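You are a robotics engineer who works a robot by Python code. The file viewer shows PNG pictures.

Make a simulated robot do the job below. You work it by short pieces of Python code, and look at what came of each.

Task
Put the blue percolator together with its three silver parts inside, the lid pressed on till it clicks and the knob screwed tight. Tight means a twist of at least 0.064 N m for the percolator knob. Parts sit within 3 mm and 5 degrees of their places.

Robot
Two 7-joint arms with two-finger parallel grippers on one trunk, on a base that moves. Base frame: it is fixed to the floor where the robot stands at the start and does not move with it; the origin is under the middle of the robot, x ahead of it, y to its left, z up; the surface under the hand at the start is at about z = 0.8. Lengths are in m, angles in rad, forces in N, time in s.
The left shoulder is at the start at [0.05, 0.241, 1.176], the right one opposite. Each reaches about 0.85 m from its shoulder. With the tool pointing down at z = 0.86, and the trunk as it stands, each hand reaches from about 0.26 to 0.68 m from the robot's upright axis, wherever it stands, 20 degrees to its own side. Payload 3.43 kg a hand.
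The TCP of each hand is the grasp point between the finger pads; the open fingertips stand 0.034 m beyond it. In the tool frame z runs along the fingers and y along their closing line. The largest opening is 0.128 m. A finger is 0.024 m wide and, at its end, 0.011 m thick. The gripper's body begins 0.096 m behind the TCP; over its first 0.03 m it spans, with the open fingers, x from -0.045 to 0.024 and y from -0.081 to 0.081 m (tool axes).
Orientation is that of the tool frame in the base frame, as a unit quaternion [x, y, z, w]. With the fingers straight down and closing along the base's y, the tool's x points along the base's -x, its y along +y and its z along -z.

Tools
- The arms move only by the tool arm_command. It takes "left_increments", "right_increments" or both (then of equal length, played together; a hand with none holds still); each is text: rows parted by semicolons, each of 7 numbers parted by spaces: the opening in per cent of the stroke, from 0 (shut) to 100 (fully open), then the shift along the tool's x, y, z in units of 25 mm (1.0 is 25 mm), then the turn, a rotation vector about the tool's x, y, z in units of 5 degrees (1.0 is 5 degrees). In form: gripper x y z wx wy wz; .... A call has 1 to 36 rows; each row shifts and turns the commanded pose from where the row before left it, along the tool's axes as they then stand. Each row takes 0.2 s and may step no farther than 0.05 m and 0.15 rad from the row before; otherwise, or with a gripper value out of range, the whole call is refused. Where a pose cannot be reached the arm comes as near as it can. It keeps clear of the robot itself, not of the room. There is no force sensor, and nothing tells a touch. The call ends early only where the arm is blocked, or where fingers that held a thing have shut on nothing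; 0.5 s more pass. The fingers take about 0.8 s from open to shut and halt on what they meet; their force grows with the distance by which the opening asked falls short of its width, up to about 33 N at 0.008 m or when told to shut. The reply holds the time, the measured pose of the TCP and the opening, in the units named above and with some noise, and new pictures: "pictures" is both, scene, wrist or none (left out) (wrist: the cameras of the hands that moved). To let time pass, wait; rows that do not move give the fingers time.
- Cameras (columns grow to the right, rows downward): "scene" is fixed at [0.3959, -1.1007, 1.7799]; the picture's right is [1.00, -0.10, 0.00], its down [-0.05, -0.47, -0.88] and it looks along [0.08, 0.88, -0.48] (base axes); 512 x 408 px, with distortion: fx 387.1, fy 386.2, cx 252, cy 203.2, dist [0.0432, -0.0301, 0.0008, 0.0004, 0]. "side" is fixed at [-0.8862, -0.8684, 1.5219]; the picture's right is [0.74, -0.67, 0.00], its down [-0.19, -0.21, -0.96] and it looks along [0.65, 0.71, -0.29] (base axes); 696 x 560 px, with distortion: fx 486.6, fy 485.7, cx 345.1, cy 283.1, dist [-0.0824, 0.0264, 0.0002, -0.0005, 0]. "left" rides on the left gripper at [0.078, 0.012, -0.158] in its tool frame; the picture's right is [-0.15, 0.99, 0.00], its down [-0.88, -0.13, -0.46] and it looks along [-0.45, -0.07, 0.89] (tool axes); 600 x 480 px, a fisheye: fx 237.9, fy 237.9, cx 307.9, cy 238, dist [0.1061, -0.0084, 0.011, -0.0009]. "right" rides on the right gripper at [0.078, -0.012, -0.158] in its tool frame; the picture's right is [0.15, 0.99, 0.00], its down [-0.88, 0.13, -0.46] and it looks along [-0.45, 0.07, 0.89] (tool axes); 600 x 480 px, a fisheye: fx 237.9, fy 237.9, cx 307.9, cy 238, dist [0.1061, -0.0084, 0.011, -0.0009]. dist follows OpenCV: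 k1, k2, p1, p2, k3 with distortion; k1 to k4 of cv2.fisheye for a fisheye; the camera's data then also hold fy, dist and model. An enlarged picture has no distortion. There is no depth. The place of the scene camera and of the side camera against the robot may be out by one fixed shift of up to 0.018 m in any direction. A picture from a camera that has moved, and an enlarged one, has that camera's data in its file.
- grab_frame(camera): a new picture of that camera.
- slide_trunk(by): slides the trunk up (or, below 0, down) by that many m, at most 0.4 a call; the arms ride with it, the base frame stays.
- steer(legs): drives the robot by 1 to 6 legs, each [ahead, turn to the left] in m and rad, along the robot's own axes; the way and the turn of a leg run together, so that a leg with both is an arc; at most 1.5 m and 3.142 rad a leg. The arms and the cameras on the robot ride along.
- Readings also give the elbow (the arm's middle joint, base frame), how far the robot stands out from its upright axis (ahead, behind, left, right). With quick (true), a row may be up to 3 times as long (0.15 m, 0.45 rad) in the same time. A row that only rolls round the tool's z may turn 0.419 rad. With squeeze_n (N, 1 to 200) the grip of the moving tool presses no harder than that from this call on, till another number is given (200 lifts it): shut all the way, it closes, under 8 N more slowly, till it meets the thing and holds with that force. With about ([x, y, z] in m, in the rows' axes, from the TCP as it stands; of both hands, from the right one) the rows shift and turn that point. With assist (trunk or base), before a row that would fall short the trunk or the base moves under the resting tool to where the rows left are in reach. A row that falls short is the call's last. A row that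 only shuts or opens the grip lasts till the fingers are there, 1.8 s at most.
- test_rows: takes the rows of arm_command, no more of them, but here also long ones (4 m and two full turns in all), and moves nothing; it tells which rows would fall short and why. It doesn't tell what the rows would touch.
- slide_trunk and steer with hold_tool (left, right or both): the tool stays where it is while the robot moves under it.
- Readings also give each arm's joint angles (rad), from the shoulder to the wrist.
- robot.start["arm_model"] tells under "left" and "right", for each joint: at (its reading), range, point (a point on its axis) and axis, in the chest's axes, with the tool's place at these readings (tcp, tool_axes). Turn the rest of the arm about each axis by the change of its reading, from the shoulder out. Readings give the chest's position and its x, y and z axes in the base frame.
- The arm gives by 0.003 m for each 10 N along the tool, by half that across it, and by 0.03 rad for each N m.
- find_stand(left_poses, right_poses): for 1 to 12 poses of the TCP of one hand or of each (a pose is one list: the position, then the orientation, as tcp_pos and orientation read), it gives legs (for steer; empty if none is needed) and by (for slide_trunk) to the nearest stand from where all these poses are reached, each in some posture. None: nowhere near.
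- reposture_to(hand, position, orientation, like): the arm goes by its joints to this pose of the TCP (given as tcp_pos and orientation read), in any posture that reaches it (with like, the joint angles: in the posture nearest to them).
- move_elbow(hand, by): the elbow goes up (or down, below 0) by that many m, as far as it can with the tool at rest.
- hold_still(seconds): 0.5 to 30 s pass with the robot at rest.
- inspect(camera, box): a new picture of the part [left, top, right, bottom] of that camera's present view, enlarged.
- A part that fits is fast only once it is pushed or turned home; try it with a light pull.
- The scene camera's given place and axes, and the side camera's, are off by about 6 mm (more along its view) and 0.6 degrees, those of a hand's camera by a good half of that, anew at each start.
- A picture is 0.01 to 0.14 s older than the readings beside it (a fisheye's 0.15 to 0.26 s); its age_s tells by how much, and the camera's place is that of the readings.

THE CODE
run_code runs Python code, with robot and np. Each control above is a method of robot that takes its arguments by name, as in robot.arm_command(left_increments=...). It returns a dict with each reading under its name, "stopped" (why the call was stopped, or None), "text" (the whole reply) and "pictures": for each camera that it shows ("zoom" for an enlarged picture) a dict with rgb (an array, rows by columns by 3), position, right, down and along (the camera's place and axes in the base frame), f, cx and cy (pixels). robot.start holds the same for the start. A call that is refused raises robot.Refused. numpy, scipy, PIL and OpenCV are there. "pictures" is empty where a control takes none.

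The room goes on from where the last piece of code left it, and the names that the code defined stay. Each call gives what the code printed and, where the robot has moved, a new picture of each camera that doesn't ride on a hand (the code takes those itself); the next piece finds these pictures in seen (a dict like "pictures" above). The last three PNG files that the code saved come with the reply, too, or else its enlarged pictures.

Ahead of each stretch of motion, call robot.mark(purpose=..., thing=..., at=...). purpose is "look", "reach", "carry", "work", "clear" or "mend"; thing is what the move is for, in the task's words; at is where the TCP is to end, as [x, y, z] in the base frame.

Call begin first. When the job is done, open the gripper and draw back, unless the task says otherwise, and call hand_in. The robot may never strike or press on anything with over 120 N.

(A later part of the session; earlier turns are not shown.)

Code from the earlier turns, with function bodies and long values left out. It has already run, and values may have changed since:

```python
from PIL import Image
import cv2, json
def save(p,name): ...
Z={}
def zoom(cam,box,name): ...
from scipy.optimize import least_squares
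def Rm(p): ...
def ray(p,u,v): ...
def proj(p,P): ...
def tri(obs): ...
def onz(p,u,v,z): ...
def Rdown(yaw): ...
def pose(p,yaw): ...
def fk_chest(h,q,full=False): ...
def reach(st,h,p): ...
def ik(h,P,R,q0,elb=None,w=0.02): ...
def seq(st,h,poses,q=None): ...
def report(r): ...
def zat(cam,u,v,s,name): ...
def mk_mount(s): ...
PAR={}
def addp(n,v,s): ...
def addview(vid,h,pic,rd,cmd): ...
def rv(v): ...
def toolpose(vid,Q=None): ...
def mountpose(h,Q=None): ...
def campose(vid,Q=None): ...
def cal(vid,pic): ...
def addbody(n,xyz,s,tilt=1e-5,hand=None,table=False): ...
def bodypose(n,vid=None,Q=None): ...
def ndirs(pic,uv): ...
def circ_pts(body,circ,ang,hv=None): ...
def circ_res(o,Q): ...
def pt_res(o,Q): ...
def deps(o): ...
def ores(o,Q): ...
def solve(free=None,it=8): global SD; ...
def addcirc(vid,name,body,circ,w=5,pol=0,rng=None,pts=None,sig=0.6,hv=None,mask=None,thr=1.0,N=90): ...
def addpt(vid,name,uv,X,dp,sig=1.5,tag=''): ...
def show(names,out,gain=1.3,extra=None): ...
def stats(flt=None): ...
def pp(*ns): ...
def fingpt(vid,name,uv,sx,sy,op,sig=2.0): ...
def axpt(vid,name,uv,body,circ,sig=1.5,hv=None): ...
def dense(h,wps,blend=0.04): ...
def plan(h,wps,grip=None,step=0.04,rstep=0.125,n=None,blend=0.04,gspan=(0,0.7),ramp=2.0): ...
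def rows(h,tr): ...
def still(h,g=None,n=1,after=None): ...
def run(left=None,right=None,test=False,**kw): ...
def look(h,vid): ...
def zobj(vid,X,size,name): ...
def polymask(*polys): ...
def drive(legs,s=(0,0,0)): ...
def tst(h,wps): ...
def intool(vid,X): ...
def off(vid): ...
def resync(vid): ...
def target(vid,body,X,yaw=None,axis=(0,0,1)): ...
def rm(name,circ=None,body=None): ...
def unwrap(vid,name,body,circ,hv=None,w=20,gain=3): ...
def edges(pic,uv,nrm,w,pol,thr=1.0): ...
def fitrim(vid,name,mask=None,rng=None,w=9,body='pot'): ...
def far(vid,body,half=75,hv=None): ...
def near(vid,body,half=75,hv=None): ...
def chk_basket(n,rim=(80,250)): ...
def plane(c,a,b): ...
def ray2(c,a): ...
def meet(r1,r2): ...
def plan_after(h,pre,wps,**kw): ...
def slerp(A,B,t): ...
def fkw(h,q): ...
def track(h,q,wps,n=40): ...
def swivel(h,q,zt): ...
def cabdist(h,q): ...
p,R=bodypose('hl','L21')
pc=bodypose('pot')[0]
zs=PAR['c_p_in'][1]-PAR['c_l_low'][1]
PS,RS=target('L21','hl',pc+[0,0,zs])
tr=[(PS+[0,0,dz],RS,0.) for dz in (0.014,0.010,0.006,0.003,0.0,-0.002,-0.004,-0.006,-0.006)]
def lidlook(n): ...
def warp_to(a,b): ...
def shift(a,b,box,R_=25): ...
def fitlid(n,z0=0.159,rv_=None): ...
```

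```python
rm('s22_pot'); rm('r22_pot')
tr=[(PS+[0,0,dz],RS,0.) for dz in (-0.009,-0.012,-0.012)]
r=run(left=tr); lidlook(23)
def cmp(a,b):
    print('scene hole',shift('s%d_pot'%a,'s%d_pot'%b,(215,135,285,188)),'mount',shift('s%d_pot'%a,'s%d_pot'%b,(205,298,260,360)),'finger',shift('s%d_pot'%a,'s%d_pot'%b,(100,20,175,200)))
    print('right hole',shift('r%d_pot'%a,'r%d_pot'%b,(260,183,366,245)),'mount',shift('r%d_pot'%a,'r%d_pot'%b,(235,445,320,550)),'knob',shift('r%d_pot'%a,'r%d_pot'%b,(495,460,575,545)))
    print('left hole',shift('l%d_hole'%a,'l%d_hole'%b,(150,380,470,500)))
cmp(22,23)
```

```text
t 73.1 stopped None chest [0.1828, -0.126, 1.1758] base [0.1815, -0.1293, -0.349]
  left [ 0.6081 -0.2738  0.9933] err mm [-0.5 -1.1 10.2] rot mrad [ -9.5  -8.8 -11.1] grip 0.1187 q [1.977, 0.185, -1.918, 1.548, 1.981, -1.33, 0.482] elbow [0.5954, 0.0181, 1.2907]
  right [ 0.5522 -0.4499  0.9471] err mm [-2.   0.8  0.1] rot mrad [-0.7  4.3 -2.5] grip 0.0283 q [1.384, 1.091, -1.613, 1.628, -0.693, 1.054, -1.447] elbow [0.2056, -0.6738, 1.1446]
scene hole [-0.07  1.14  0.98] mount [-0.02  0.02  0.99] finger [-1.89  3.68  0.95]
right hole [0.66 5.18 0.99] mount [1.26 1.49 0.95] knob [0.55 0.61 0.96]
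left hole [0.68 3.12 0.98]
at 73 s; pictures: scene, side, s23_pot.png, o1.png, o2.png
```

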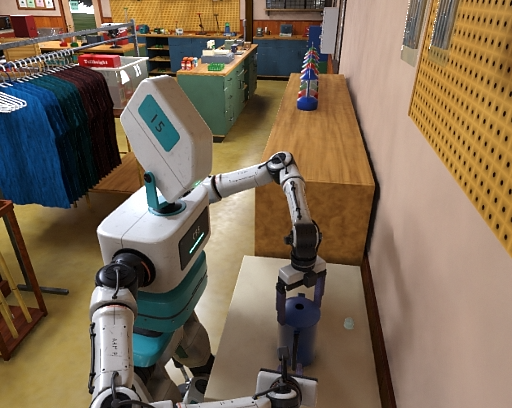

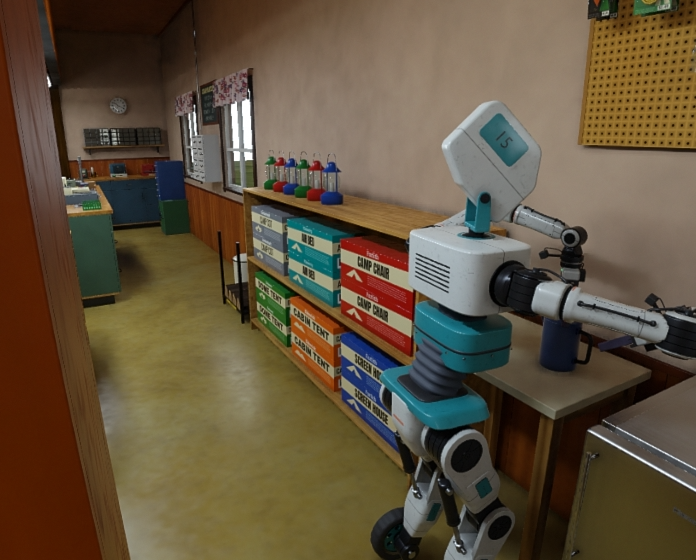

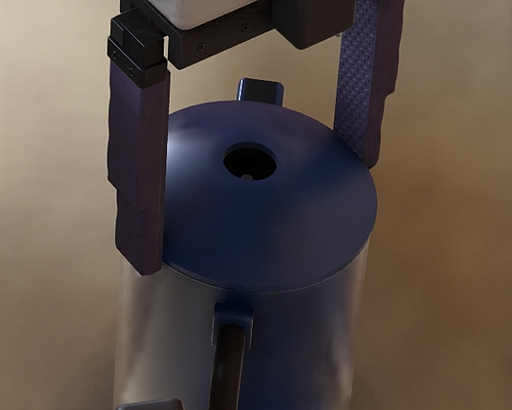

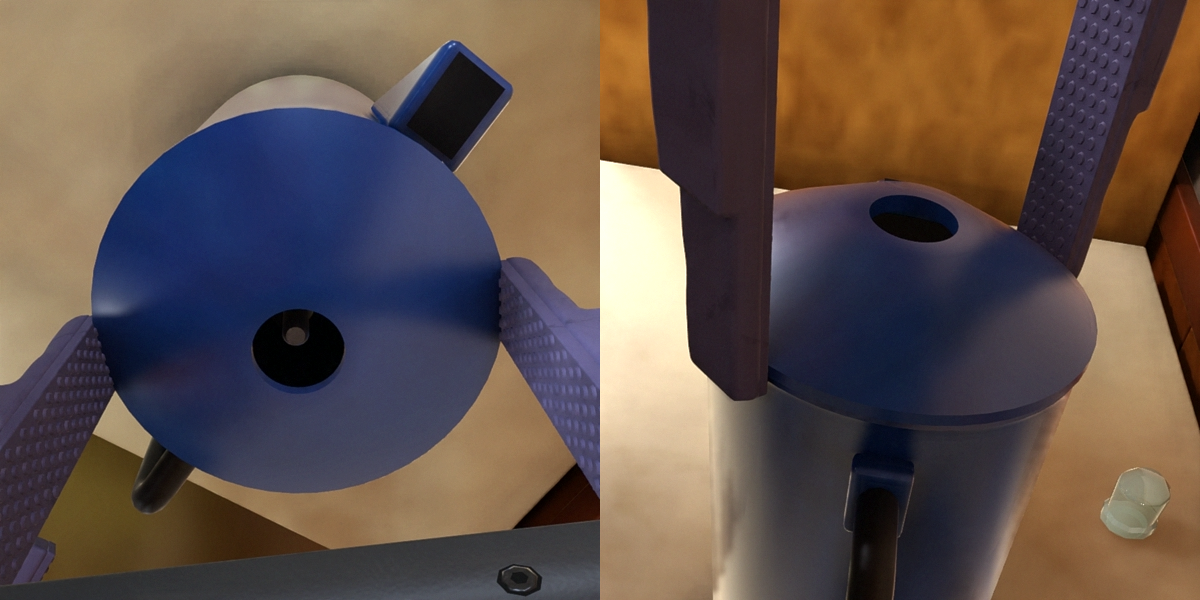

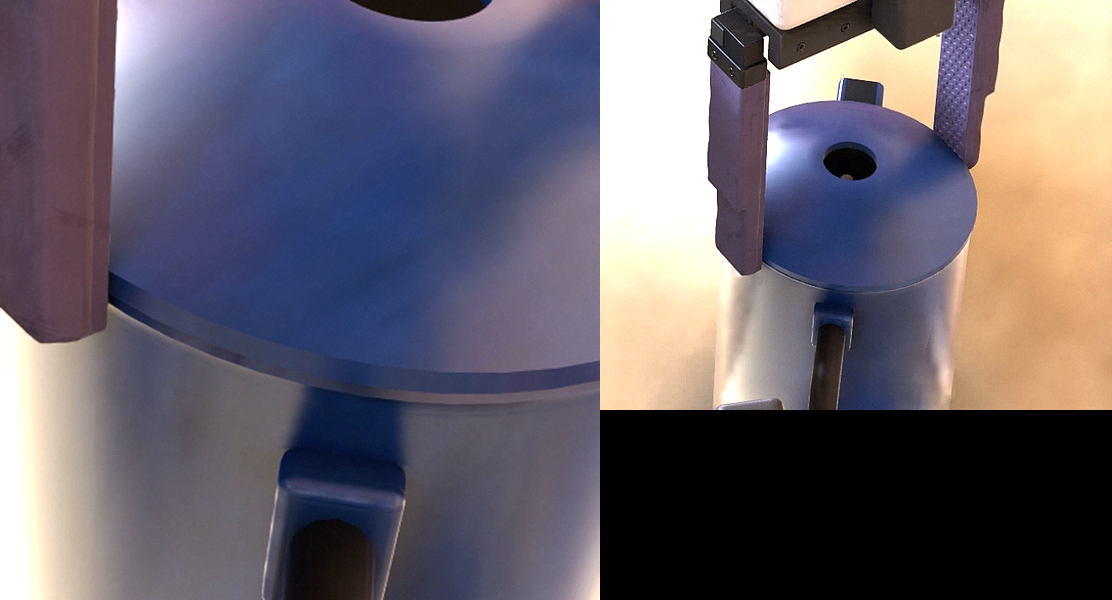

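```python
r=run(left=[(PS+[0,0,dz],RS,0.) for dz in (-0.006,-0.001)])
lidlook(24); cmp(23,24)
r=run(left=[(PS+[0,0,dz],RS,0.) for dz in (0.0,0.001,0.003,0.0045,0.0045)],squeeze_n=12)
lidlook(25); cmp(24,25)
```

```text
t 73.7 stopped None chest [0.1846, -0.1259, 1.1755] base [0.1815, -0.1294, -0.349]
  left [ 0.6082 -0.2737  0.9933] err mm [-0.4 -1.  -0.8] rot mrad [-1.9 -4.1 -5.5] grip 0.1189 q [1.977, 0.185, -1.915, 1.548, 1.984, -1.337, 0.487] elbow [0.5954, 0.0181, 1.2907]
  right [ 0.5535 -0.4503  0.9474] err mm [-0.7  0.4  0.4] rot mrad [-0.5  5.6 -4.9] grip 0.0283 q [1.386, 1.093, -1.613, 1.63, -0.693, 1.056, -1.445] elbow [0.2056, -0.6738, 1.1446]
scene hole [-0.06 -0.21  0.99] mount [ 0.15 -0.03  0.96] finger [1.43 0.31 0.95]
right hole [-2.25 -3.38  0.97] mount [-2.11 -3.02  0.97] knob [-0.73 -1.6   0.97]
left hole [-0.59  4.04  0.98]
t 74.8 stopped None chest [0.1848, -0.1259, 1.1759] base [0.1815, -0.1293, -0.349]
  left [ 0.6085 -0.2714  0.9972] err mm [-0.1  1.3 -2.4] rot mrad [-1.9 -4.1 -3.8] grip 0.1189 q [1.983, 0.185, -1.908, 1.545, 1.99, -1.347, 0.489] elbow [0.5959, 0.0216, 1.2928]
  right [ 0.5537 -0.4503  0.9476] err mm [-0.5  0.4  0.6] rot mrad [-0.5  5.6 -4.9] grip 0.0283 q [1.386, 1.093, -1.613, 1.63, -0.693, 1.056, -1.445] elbow [0.2056, -0.6738, 1.1446]
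scene hole [-0.35 -6.76  0.98] mount [ 0.14 -6.37  0.96] finger [-0.14 -6.69  0.98]
right hole [ -3.13 -12.62   0.97] mount [ -2.05 -10.04   0.96] knob [-0.87  0.25  0.98]
left hole [-0.29 -0.53  0.98]
at 75 s; pictures: scene, side, s25_pot.png, o1.png, o2.png
```

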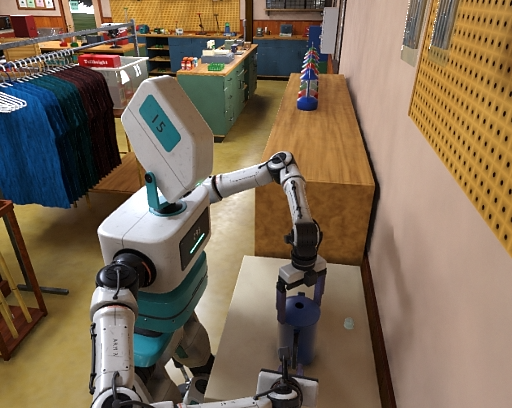

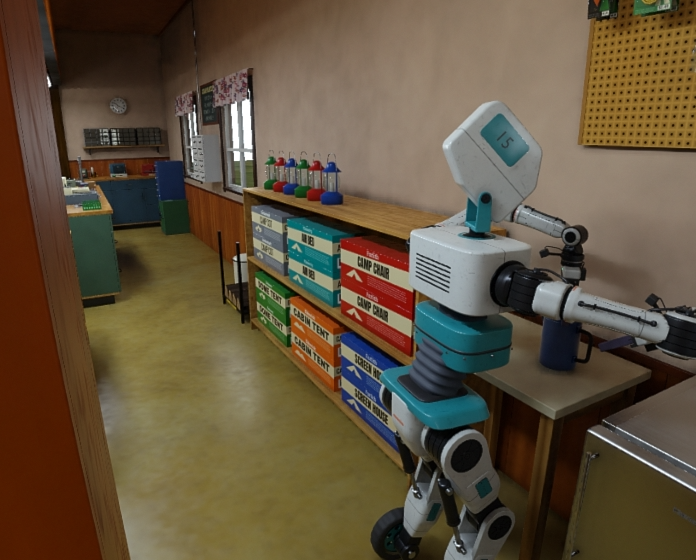

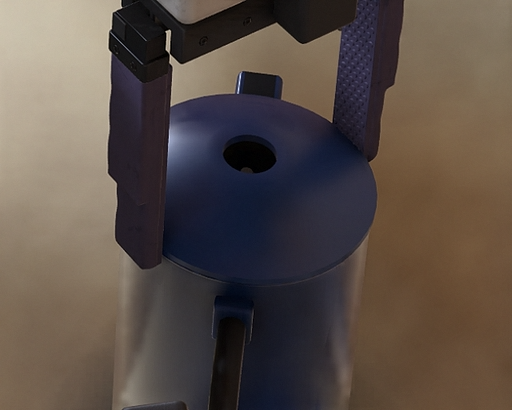

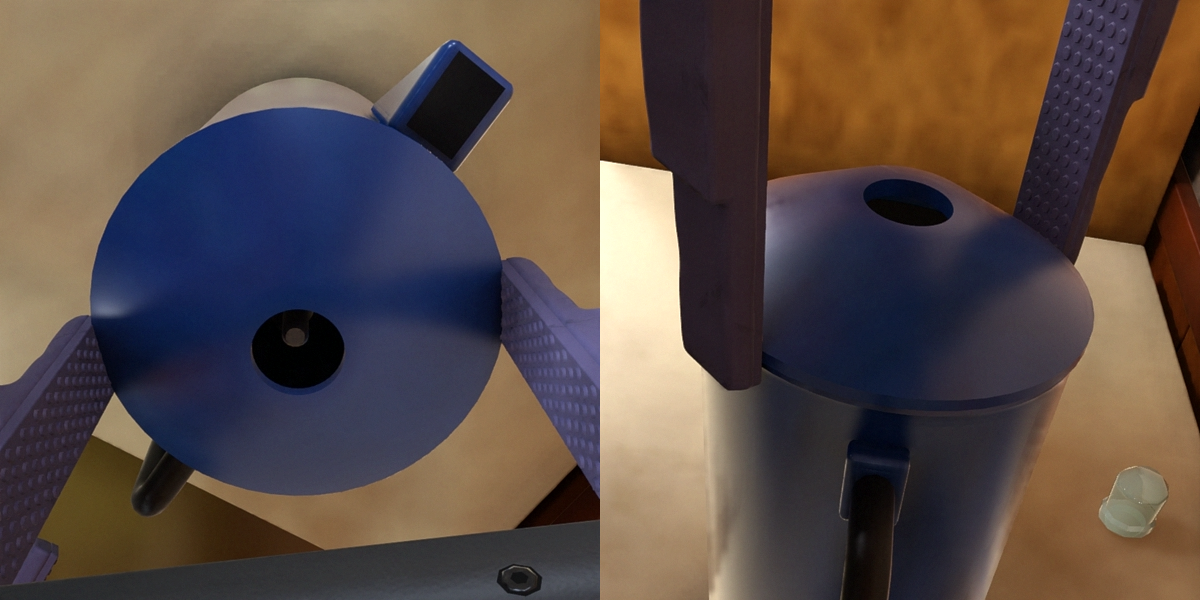

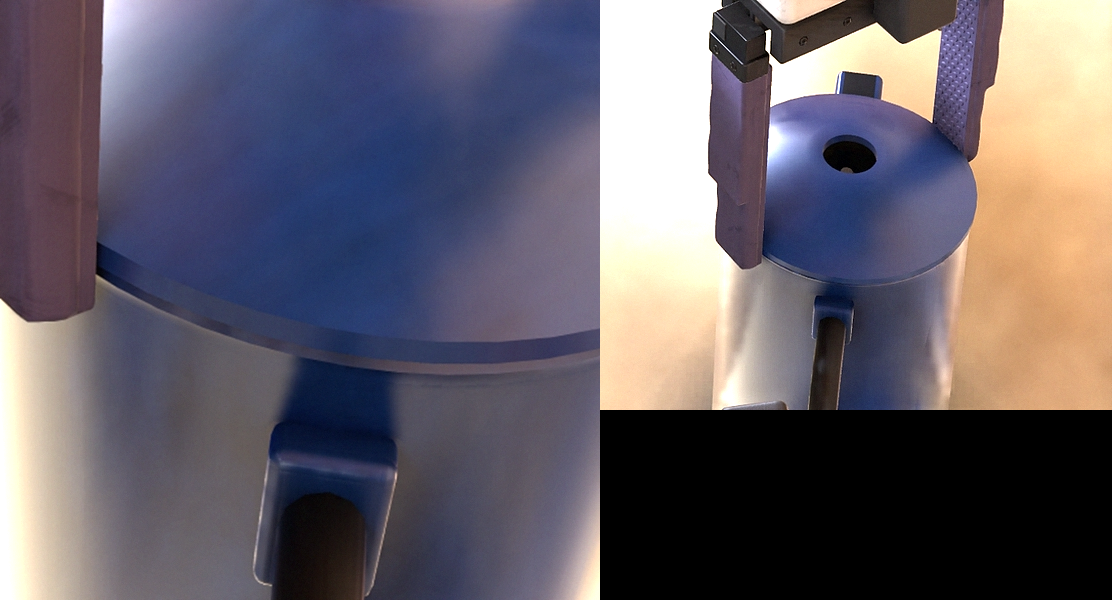

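```python
r=run(left=[(PS+[0,0,dz],RS,92.5) for dz in (0.003,0.0028,0.0027)],squeeze_n=200)
lidlook(26); cmp(24,26)
```

```text
t 75.7 stopped None chest [0.1845, -0.1257, 1.1759] base [0.1815, -0.1293, -0.349]
  left [ 0.6092 -0.2733  0.9975] err mm [ 0.6 -0.6 -0.3] rot mrad [-1.9 -4.1 -3.8] grip 0.1188 q [1.981, 0.185, -1.908, 1.541, 1.99, -1.347, 0.485] elbow [0.5959, 0.0216, 1.2928]
  right [ 0.5535 -0.4501  0.9476] err mm [-0.7  0.6  0.6] rot mrad [-0.7  4.3 -2.5] grip 0.0283 q [1.386, 1.093, -1.613, 1.63, -0.693, 1.054, -1.447] elbow [0.2056, -0.6738, 1.1446]
scene hole [-0.84 -0.54  0.97] mount [3.53 0.01 0.89] finger [ 0.85 -7.93  0.97]
right hole [-3.08  0.19  0.99] mount [3.93 0.58 0.91] knob [-0.69  0.59  0.95]
left hole [ -1.72 -25.     0.82]
at 76 s; pictures: scene, side, s26_pot.png, o1.png, o2.png
```

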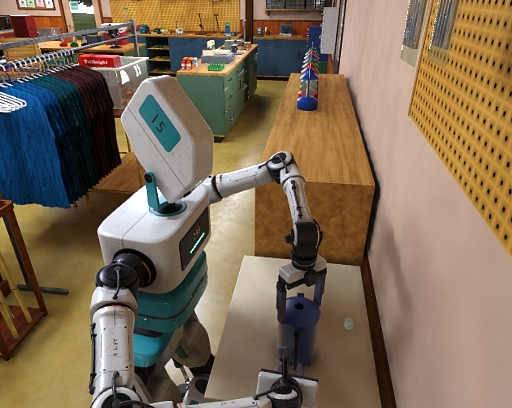

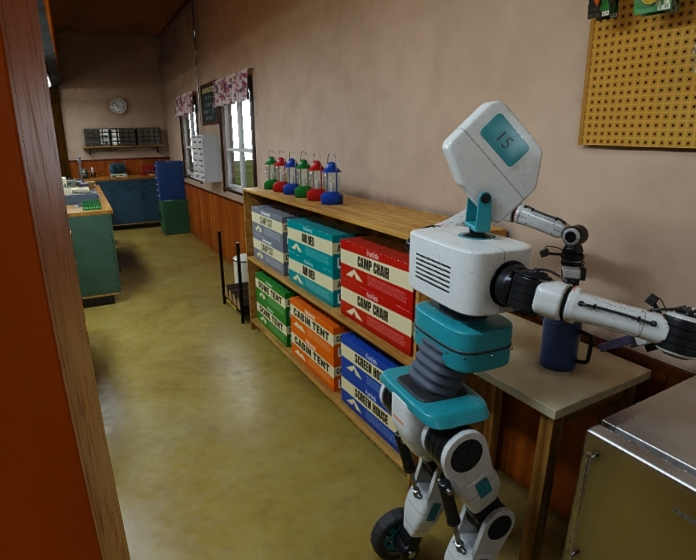

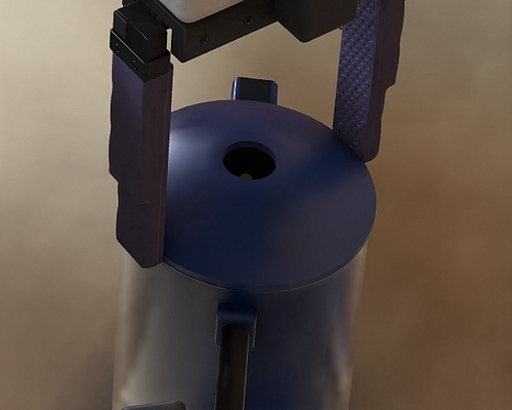

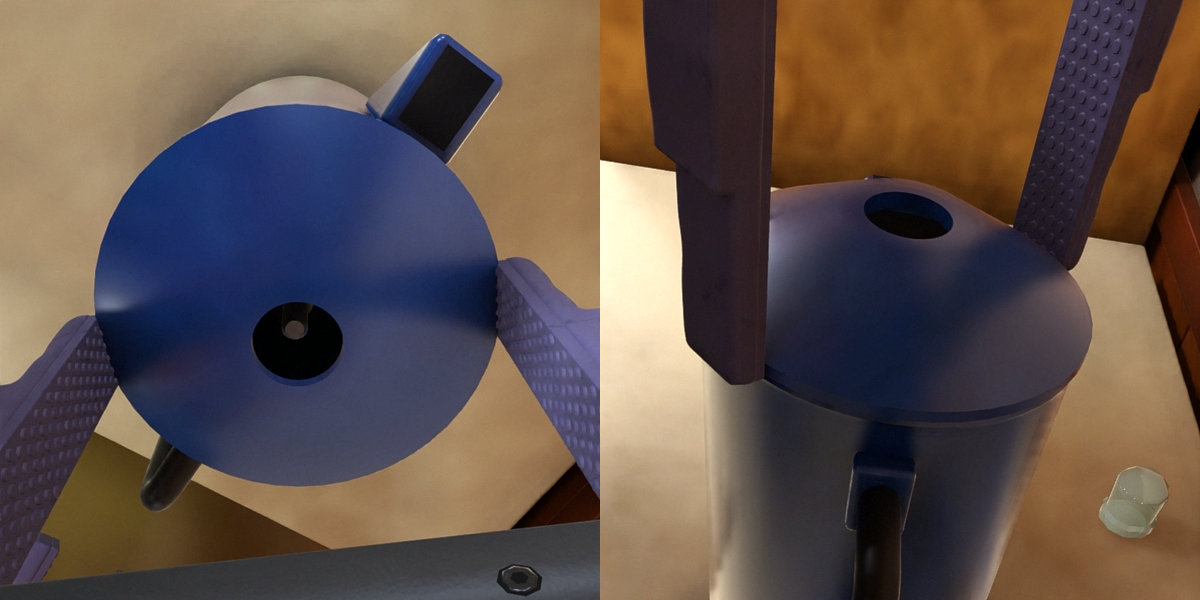

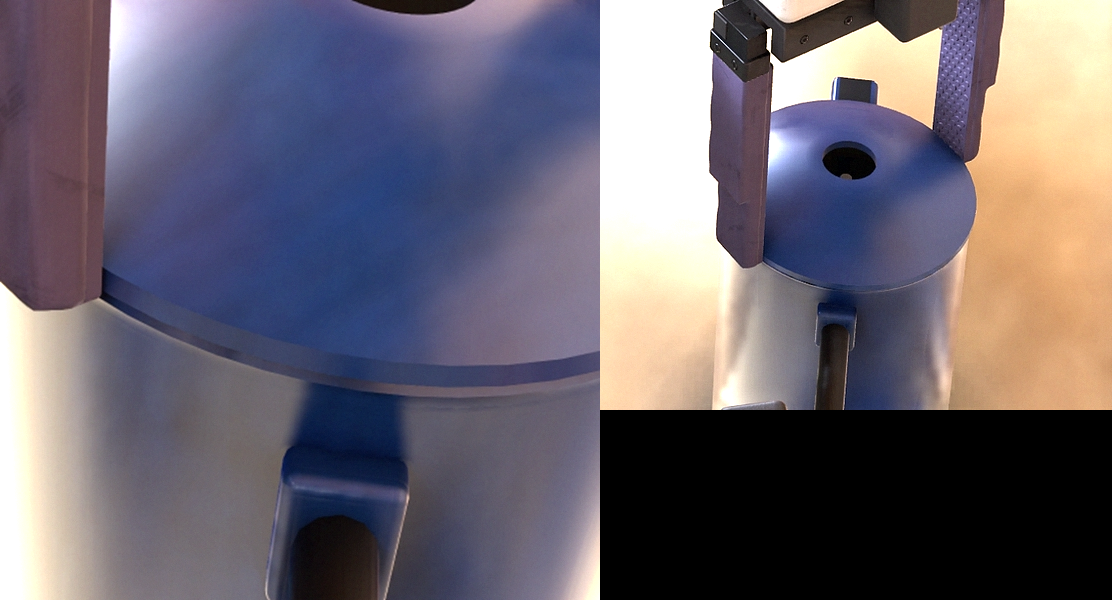

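```python
addbody('hl2',[0.0015,0,0.040],[0.002,0.001,0.003],tilt=0.01,hand='left')
for k in range(3):
    w=6 if k==0 else 3
    addcirc('L26','l26_lid','hl2','l_out',w=w,pol=[1,0,-0.5],rng=far('L26','hl2',65,'L26')); addcirc('L26','l26_lid','hl2','l_hole',w=w,pol=[0,0,1],rng=near('L26','hl2',70,'L26'),N=50)
    addcirc('L26','l26_lid','hl2','l_low',w=w,pol=[1,0,-0.5],rng=[(100,180)]); solve(free=['b_hl2'])
pp('b_hl2','b_hl','fing'); print('tips below lid underside',PAR['fing'][2]-(PAR['b_hl2'][2]-PAR['c_l_low'][1]))
stats(['26_'])
show(['l22_hole','l26_hole'],'o1.png',gain=3)
```

```text
b_hl2 [ 2.58  0.16 40.17 -6.06 -1.42] +- [0.07 0.06 0.16 2.92 2.85]
b_hl [ 1.72  0.22 37.64  1.64 -3.92] +- [ 0.  0.  0.  0. -0.]
fing [11.78  0.82 33.71] +- [0. 0. 0.]
tips below lid underside 0.0005659997473705866
l26_lid hl2 l_out 30 mean 0.05 mad 0.31
l26_lid hl2 l_hole 17 mean 0.10 mad 0.14
l26_lid hl2 l_low 19 mean -0.10 mad 1.02
at 76 s; pictures: o1.png
```

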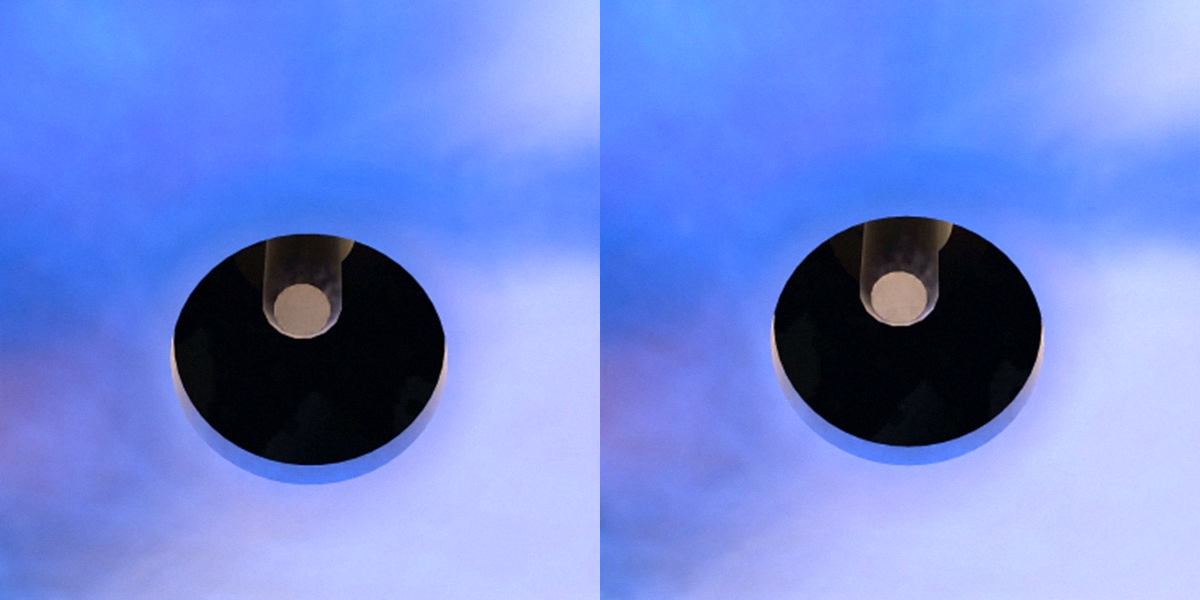

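```python
rm('l26_lid')
r=run(left=[(PS+[0,0,0.0036],RS,92.5),(PS+[0,0,0.0036],RS,92.5),(PS+[0,0,0.0036],RS,86.5)])
lidlook(27); cmp(26,27)
if r['left_grip_width']>0.116:
    r=run(left=[(PS+[0,0,dz],RS,86.5) for dz in (0.0052,0.0068,0.0068)])
    lidlook(28); cmp(26,28)
```

```text
t 76.4 stopped None chest [0.1846, -0.1258, 1.1758] base [0.1815, -0.1293, -0.349]
  left [ 0.6093 -0.2733  0.9975] err mm [ 0.7 -0.6 -1.2] rot mrad [-1.9 -4.1 -3.8] grip 0.1183 q [1.981, 0.185, -1.908, 1.541, 1.99, -1.349, 0.485] elbow [0.5927, 0.0186, 1.2916]
  right [ 0.5535 -0.4501  0.9474] err mm [-0.7  0.6  0.4] rot mrad [-2.3  6.5 -3. ] grip 0.0283 q [1.384, 1.091, -1.613, 1.63, -0.693, 1.054, -1.447] elbow [0.2056, -0.6738, 1.1446]
scene hole [ 0.06 -0.02  1.  ] mount [ 0.   -0.05  0.99] finger [0.55 0.04 0.97]
right hole [ 0.58 -1.23  0.98] mount [ 0.33 -0.62  0.95] knob [ 0.25 -0.4   0.96]
left hole [ 0.   -0.86  0.99]
t 77.4 stopped None chest [0.1848, -0.1259, 1.1758] base [0.1815, -0.1293, -0.349]
  left [ 0.6087 -0.2725  0.9981] err mm [ 0.1  0.2 -3.8] rot mrad [-0.8 -2.4 -3.8] grip 0.1183 q [1.983, 0.185, -1.906, 1.545, 1.99, -1.351, 0.487] elbow [0.5953, 0.0223, 1.2917]
  right [ 0.5537 -0.4502  0.9475] err mm [-0.5  0.5  0.5] rot mrad [-2.3  6.5 -3. ] grip 0.0283 q [1.386, 1.093, -1.613, 1.63, -0.693, 1.056, -1.445] elbow [0.2056, -0.6738, 1.1446]
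scene hole [-1.01 -1.63  0.98] mount [-1.08 -1.83  0.95] finger [-0.58 -1.84  0.96]
right hole [ 0.81 -3.24  0.98] mount [ 0.26 -2.1   0.96] knob [-0.05 -0.62  0.97]
left hole [ 0.06 -0.84  0.99]
at 77 s; pictures: scene, side, s28_pot.png, o1.png, o2.png
```

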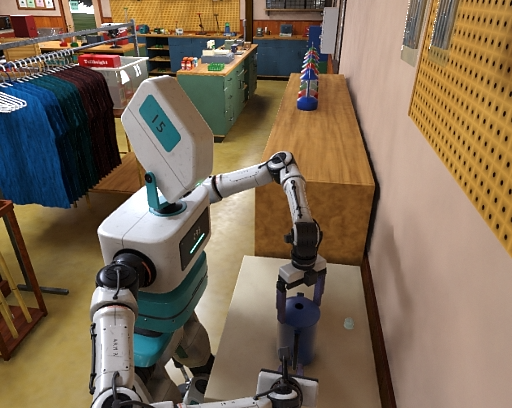

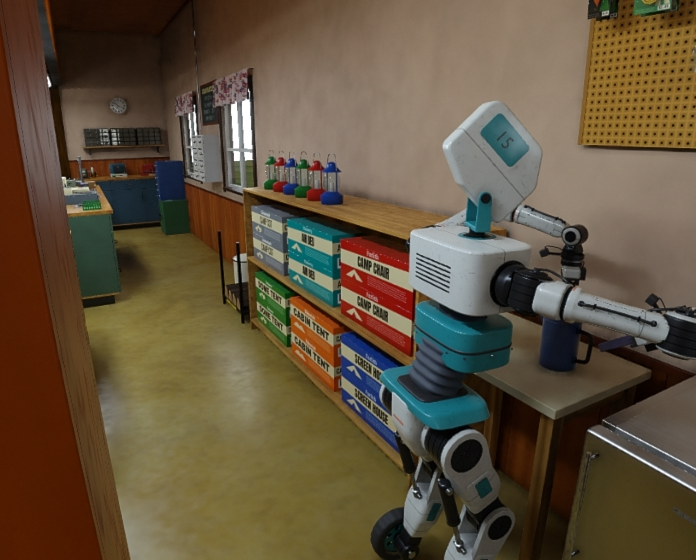

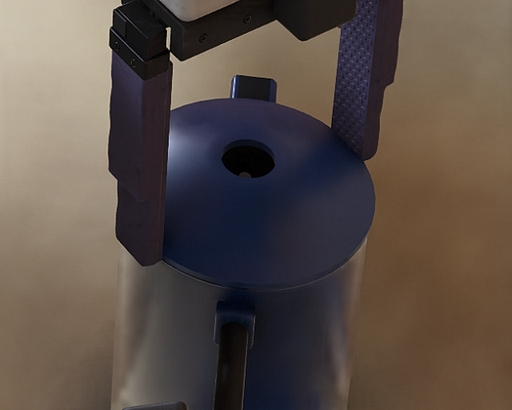

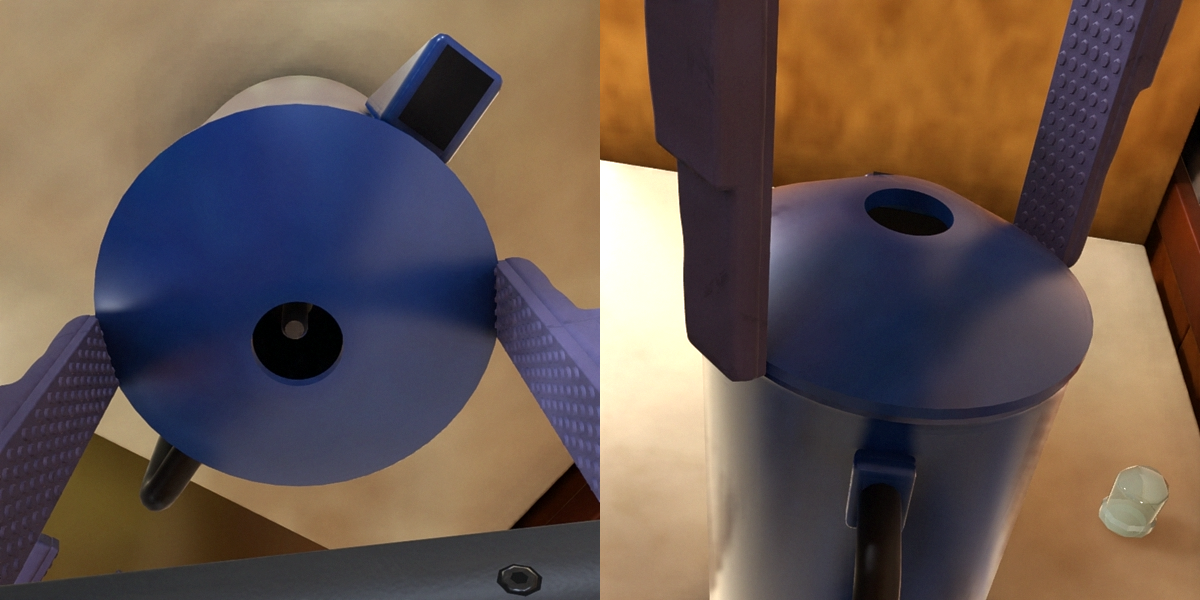

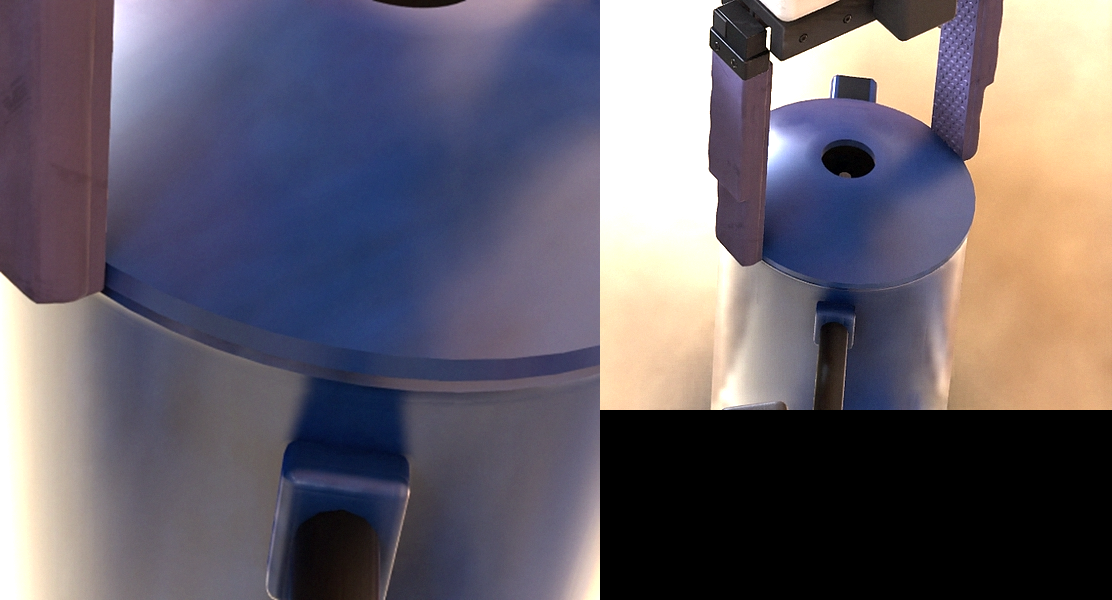

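```python
tzv=PAR['tz'][0]
top15=[(322,189),(404,194),(454,256),(454,340),(405,425),(328,470)]
cA=cal('L15',Z['l15_knob']); cB=cal('R15',Z['r15_knob']); cS=cal('scene',Z['s_knob2'])
def deca(x,y,r_,ph,z): a=ph+np.arange(10)*np.pi/5; return np.c_[x+r_*np.cos(a),y+r_*np.sin(a),np.full(10,z)]
def kres(v):
    x,y,r1,ph,z1,r2,z2=v; e=[]
    for c,pts,rr,zz in [(cA,top15,r1,z1),(cB,[(293,244),(266,251),(344,264),(356,287),(351,309)],r1,z1),(cS,[(235,120),(277,123),(340,178)],r1,z1),
                        (cA,[(243,191),(163,244),(122,330),(128,412),(182,464)],r2,z2),(cB,[(213,343),(236,375),(266,389),(301,390),(326,375)],r2,z2)]:
        U=proj(c,deca(x,y,rr,ph,zz))
        for p in pts: d=U-p; e+=list(d[np.argmin((d**2).sum(1))]*(0.4 if c is cS else 1))
    return e
best=min((least_squares(kres,[0.802,-0.187,0.014,ph,0.828,0.016,0.803],loss='soft_l1') for ph in np.arange(0,0.63,0.1)),key=lambda s:s.cost)
KN=best.x; print(KN,best.cost,np.round(best.fun,1),tzv)
im=np.clip(Z['l15_knob']['rgb']*1.8,0,255).astype(np.uint8).copy(); im2=np.clip(Z['r15_knob']['rgb']*1.8,0,255).astype(np.uint8).copy()
a=np.arange(0,6.3,0.15)
for I,c in((im,cA),(im2,cB)):
    for Pn,col in((deca(*KN[:5]),(255,0,0)),(deca(KN[0],KN[1],KN[5],KN[3],KN[6]),(0,0,255)),(np.c_[KN[0]+0.0115*np.cos(a),KN[1]+0.0115*np.sin(a),0*a+tzv],(0,255,0))):
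        for q in proj(c,Pn): cv2.circle(I,tuple(int(round(x)) for x in q),1,col,-1)
Image.fromarray(np.hstack([cv2.resize(im[140:520,90:490],(800,760)),cv2.resize(im2[220:410,185:385],(800,760),interpolation=cv2.INTER_CUBIC)])).save('o1.png')
```

```text
[ 0.8021 -0.1843  0.0157  0.4868  0.8246  0.0171  0.8036] 58.17295520967863 [-0.8  0.8 -0.4  0.   0.2 -2.5 -0.3  1.9  0.4 -1.   1.4  0.7 13.5  5.4
  7.9 -3.7 -6.   0.6  0.6  0.3  4.2  0.3 -2.5  0.3 -0.8 -0.1 -0.4 -0.2
 -0.7 -0.1  1.6 -0.8  0.2 -1.3  1.3  0.7 -1.6  1.   0.1  2.7 -4.1 -4.2
 -0.4 -1.4 -0.1 -0.5 -2.3  0.7] 0.7989979078511056
at 77 s; pictures: o1.png
```

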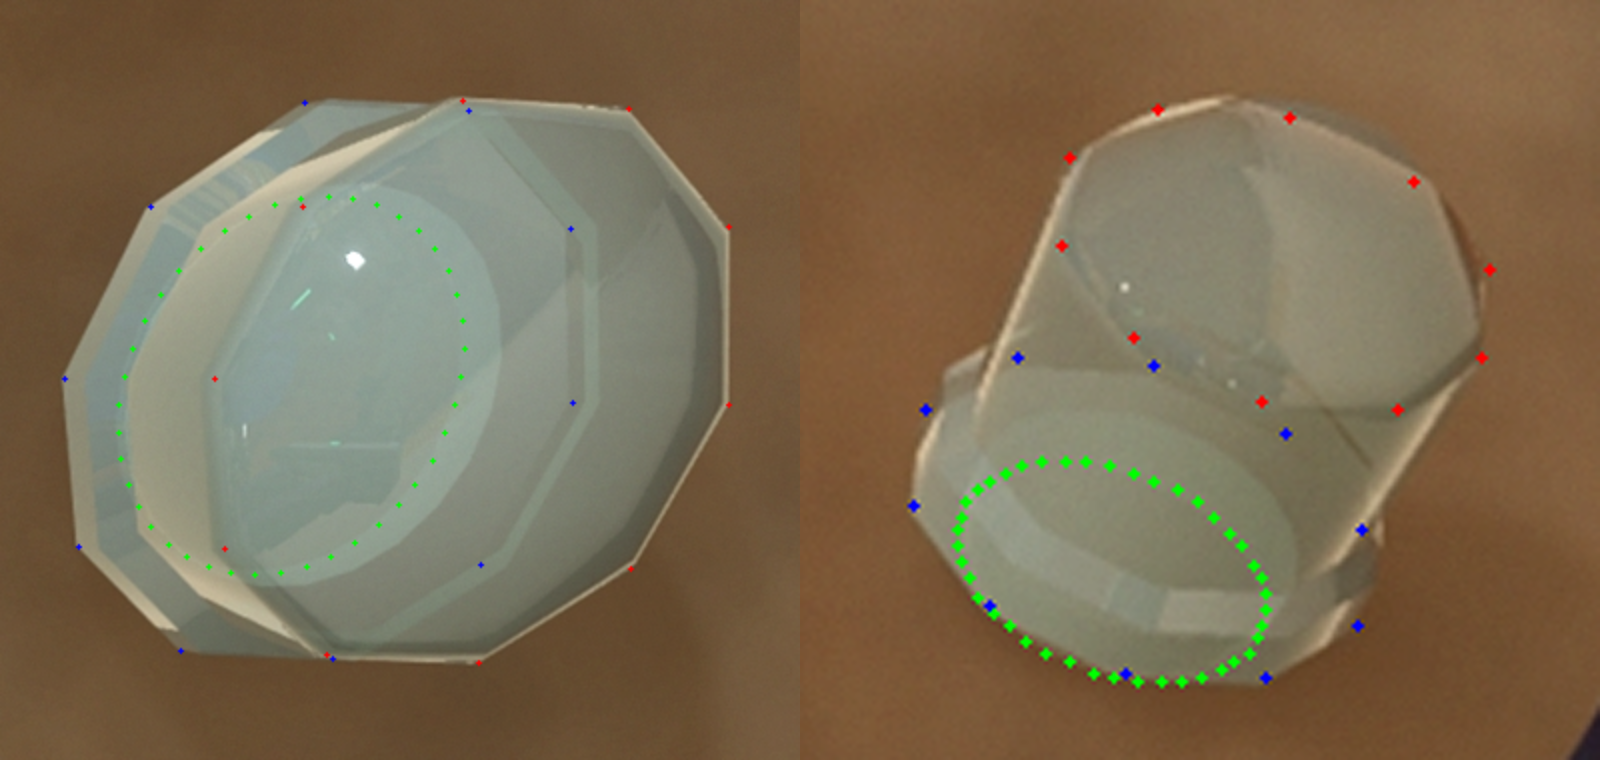

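```python
YK=KN[3]+np.pi/10+np.pi/5-np.pi/2; print(YK)
robot.mark(purpose='clear',thing='lid',at=[float(PS[0]),float(PS[1]),0.998])
r=run(left=[(PS+[0,0,0.0045],RS,86.5),(PS+[0,0,0.0025],RS,86.5),(PS+[0,0,0.0025],RS,100.)])
robot.mark(purpose='reach',thing='knob',at=[float(KN[0]),float(KN[1]),0.844])
tr=plan('left',[([PS[0],PS[1],1.05],None),([KN[0],KN[1],1.03],Rdown(YK)),([KN[0],KN[1],0.877],None)],grip=38,gspan=(0.22,0.7),step=0.035,rstep=0.14,blend=[0.025,0.07],ramp=2.5)
r=run(left=tr+still('left',None,1,tr))
look('left','L29'); look('right','R29')
zobj('L29',[KN[0],KN[1],0.815],0.06,'l29_knob'); zoom('right',[258,30,388,160],'r29_pot'); zoom('right',[250,100,380,230],'r29_handle'); zoom('scene',[258,280,343,348],'s29_pot'); zobj('R29',[KN[0],KN[1],0.825],0.06,'r29_knob')
show(['l29_knob','r29_knob'],'o1.png',gain=1.8); show(['r29_pot','r29_handle','s29_pot'],'o2.png',gain=1.8)
```

```text
-0.1415622368588647
t 78.7 stopped None chest [0.1844, -0.1257, 1.1759] base [0.1815, -0.1293, -0.349]
  left [ 0.6089 -0.2727  0.9966] err mm [ 0.3  0.  -1. ] rot mrad [-1.9 -4.1 -3.8] grip 0.1279 q [1.979, 0.185, -1.906, 1.543, 1.986, -1.349, 0.489] elbow [0.5959, 0.02, 1.2905]
  right [ 0.5533 -0.4501  0.9474] err mm [-0.9  0.6  0.4] rot mrad [-2.3  6.5 -3. ] grip 0.0283 q [1.384, 1.091, -1.613, 1.628, -0.693, 1.054, -1.447] elbow [0.2056, -0.6738, 1.1446]
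t 82.1 stopped None chest [0.1844, -0.1257, 1.176] base [0.1815, -0.1293, -0.349]
  left [ 0.8011 -0.1848  0.8755] err mm [-1.  -0.5 -1.5] rot mrad [-8.   0.6 -0.6] grip 0.0489 q [1.695, 0.257, -2.115, 0.96, 1.984, -1.229, 0.805] elbow [0.6212, 0.0384, 1.2041]
  right [ 0.5534 -0.4501  0.9475] err mm [-0.8  0.6  0.5] rot mrad [-2.3  6.5 -3. ] grip 0.0283 q [1.384, 1.091, -1.613, 1.628, -0.693, 1.054, -1.447] elbow [0.2056, -0.6738, 1.1446]
at 82 s; pictures: scene, side, r29_knob.png, o1.png, o2.png
```

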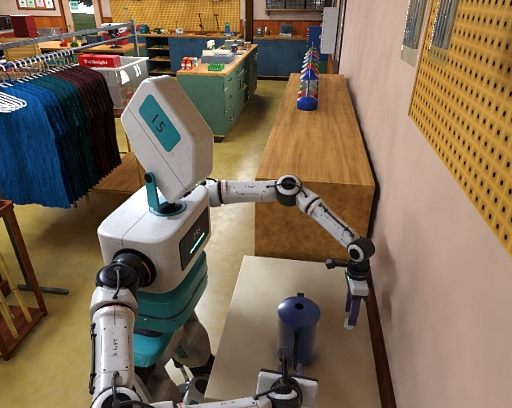

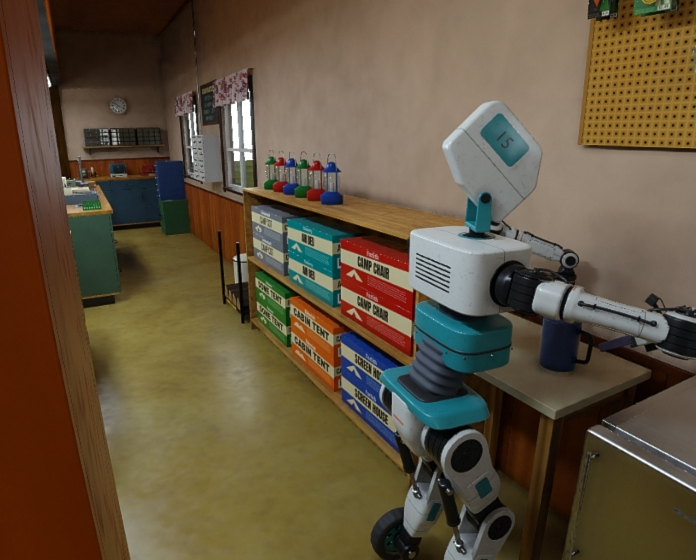

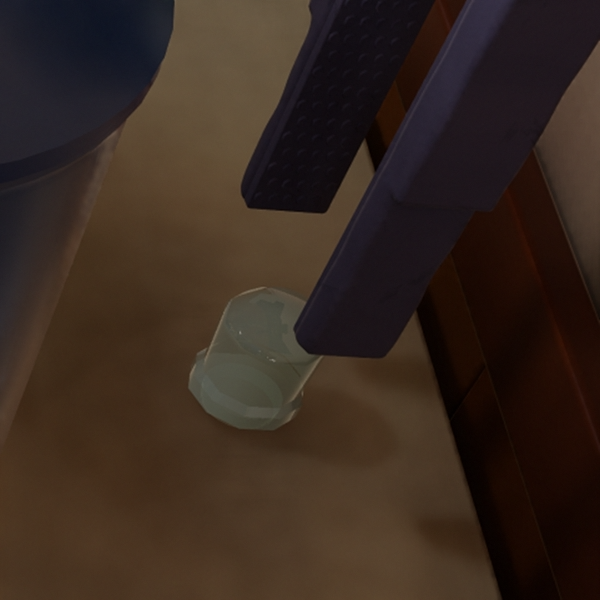

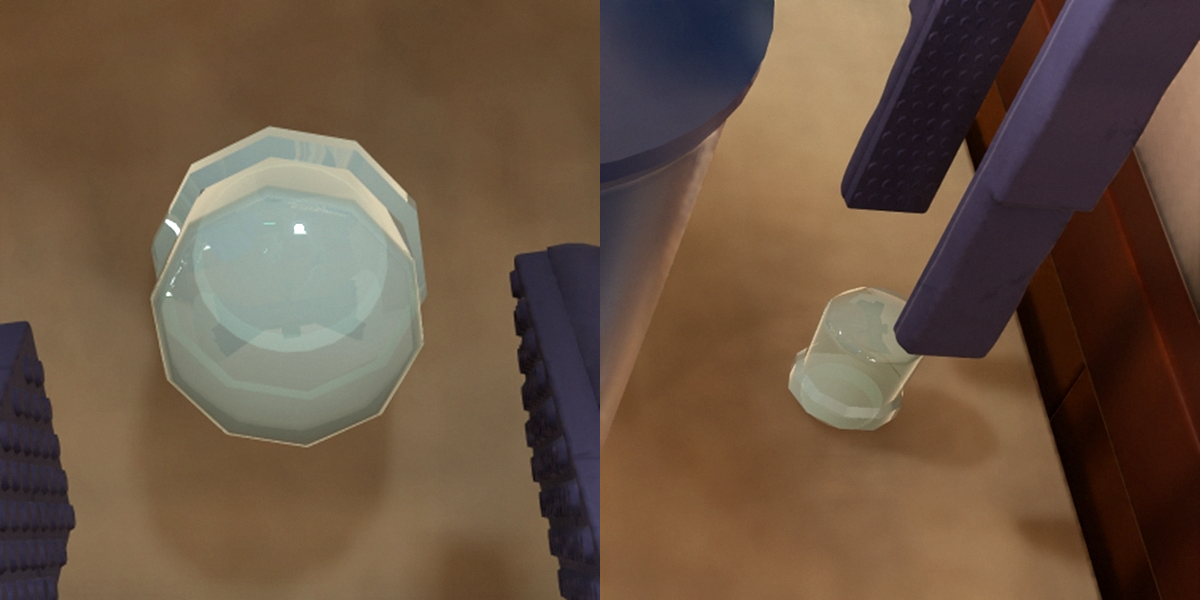

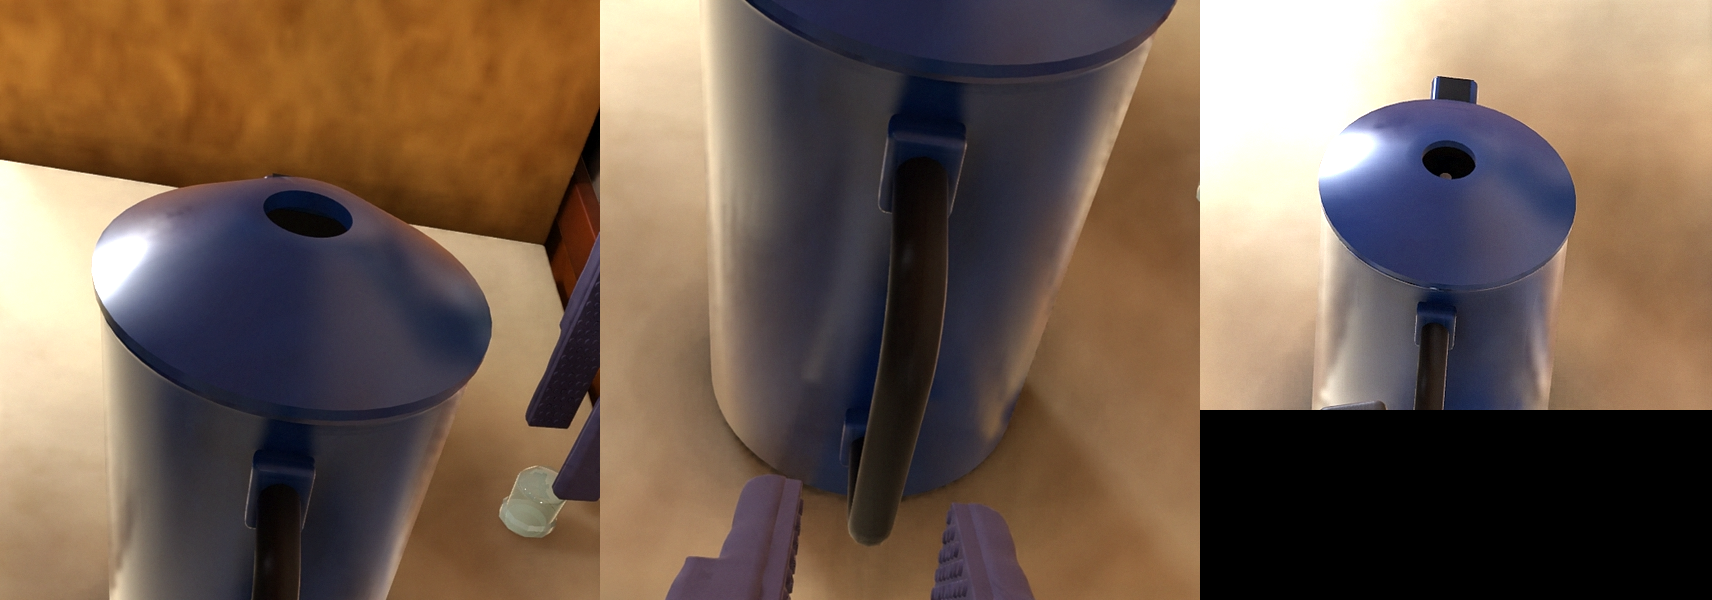

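```python
addbody('kn',[KN[0],KN[1],0],[0.003,0.003,1e-5],table=True); addp('k_top',[KN[2],KN[4]-tzv],0.003); addp('k_fl',[KN[5],KN[6]-tzv],0.003); addp('ph_kn',KN[3],0.2)
def kverts(body,ring,hv=None,Q=None):
    Q=Q or PAR; p,R=bodypose(body,hv,Q); return p+deca(0,0,Q[ring][0],Q['ph_'+body][0],Q[ring][1])@R.T
def kpts(vid,name,body,ring,pts,hv=None,sig=1.2):
    U=proj(cal(vid,Z[name]),kverts(body,ring,hv))
    for uv in pts:
        i=int(np.argmin(((U-uv)**2).sum(1)))
        addpt(vid,name,uv,lambda Q,i=i: kverts(body,ring,hv,Q)[i],['b_'+body,ring,'ph_'+body,'tz','v_'+str(hv)],sig,tag=ring+str(i))
kpts('L15','l15_knob','kn','k_top',top15); kpts('L15','l15_knob','kn','k_fl',[(243,191),(163,244),(122,330),(128,412),(182,464)])
kpts('L29','l29_knob','kn','k_top',[(151,298),(166,379),(226,433),(307,447),(383,414),(424,344)]); kpts('L29','l29_knob','kn','k_fl',[(191,163),(270,127),(356,140)])
kpts('R29','r29_knob','kn','k_fl',[(189,384),(207,412),(241,429),(274,430)],sig=2)
addbody('pl',list(PAR['b_pot'][:2])+[0.1582],[0.002,0.002,0.001],tilt=0.01,table=True)
for k in range(3):
    w=6 if k==0 else 3
    addcirc('scene','s29_pot','pl','l_out',w=w,pol=[1,0,-0.5],rng=[(-15,55),(90,160)]); addcirc('scene','s29_pot','pl','l_hole',w=3,pol=[0,0,1],rng=near('scene','pot',70),N=40)
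    addcirc('R29','r29_pot','pl','l_hole',w=w,pol=[1,0,0],N=50); addcirc('R29','r29_pot','pl','l_out',w=w,pol=[1,0,-0.5],rng=[(-20,10),(140,165)])
    solve()
stats(['29_','15_knob']); pp('b_kn','k_top','k_fl','ph_kn','b_pl'); print(intool('L29',bodypose('kn')[0]),off('L29'))
pl=bodypose('pl')[0]; c=cal('R29',Z['r29_handle'])
def oncyl(c,u,v,cen,rad):
    o,d=ray(c,u,v); a=d[:2]@d[:2]; b=(o-cen)[:2]@d[:2]; cc=(o-cen)[:2]@(o-cen)[:2]-rad**2; return o+d*(-b-np.sqrt(b*b-a*cc))/a
for uv in [(309,350),(297,410),(284,470)]:
    q=oncyl(c,*uv,pl,0.111); print(q,np.degrees(np.arctan2(*(q-pl)[1::-1])),intool('R29',q))
```

```text
s29_pot pl l_out 36 mean -0.04 mad 0.08
s29_pot pl l_hole 16 mean 0.04 mad 0.08
r29_pot pl l_hole 50 mean 0.01 mad 0.04
r29_pot pl l_out 15 mean -0.07 mad 0.08
l15_knob k_top3 [-0.9  0.5]
l15_knob k_top2 [-0.3 -0.1]
l15_knob k_top1 [ 0.2 -2.4]
l15_knob k_top0 [-0.4  2.2]
l15_knob k_top9 [ 0.1 -0.6]
l15_knob k_top8 [0.9 1. ]
l15_knob k_fl3 [-1.   0.3]
l15_knob k_fl4 [ 1.5 -0.7]
l15_knob k_fl5 [ 0.1 -1.5]
l15_knob k_fl6 [1.  0.4]
l15_knob k_fl7 [-2.1  0.6]
l29_knob k_top6 [0.2 1.2]
l29_knob k_top7 [ 0.1 -0.9]
l29_knob k_top8 [-0.2  0.6]
l29_knob k_top9 [ 0.6 -0.2]
l29_knob k_top0 [-0.4 -0.7]
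l29_knob k_top1 [-0.4  0.2]
l29_knob k_fl5 [0.2 0.7]
l29_knob k_fl4 [-0.4 -1.3]
l29_knob k_fl3 [0.6 0.8]
r29_knob k_fl4 [-0.   2.7]
r29_knob k_fl5 [ 0.3 -0.9]
r29_knob k_fl6 [-0.9 -1.5]
r29_knob k_fl7 [ 0.4 -0.7]
b_kn [ 801.76 -184.53    0.      0.      0.  ] +- [0.42 0.3  0.01 0.01 0.01]
k_top [15.69 25.86] +- [0.08 0.69]
k_fl [17.06  4.81] +- [0.09 0.74]
ph_kn [485.96] +- [2.44]
b_pl [ 607.49 -270.02  158.2    -0.65    0.97] +- [0.26 0.53 0.5  2.77 2.09]
[0.0013 0.0003 0.0774] [ 0.0008 -0.0003 -0.0006]
[ 0.5795 -0.3774  0.9322] -104.58866347478903 [0.0326 0.0042 0.0722]
[ 0.5798 -0.3775  0.912 ] -104.46541085126056 [0.0161 0.0046 0.0839]
[ 0.5798 -0.3775  0.8881] -104.45375334349258 [-0.0034  0.0047  0.0976]
at 82 s; pictures: none, as the robot has not moved
```

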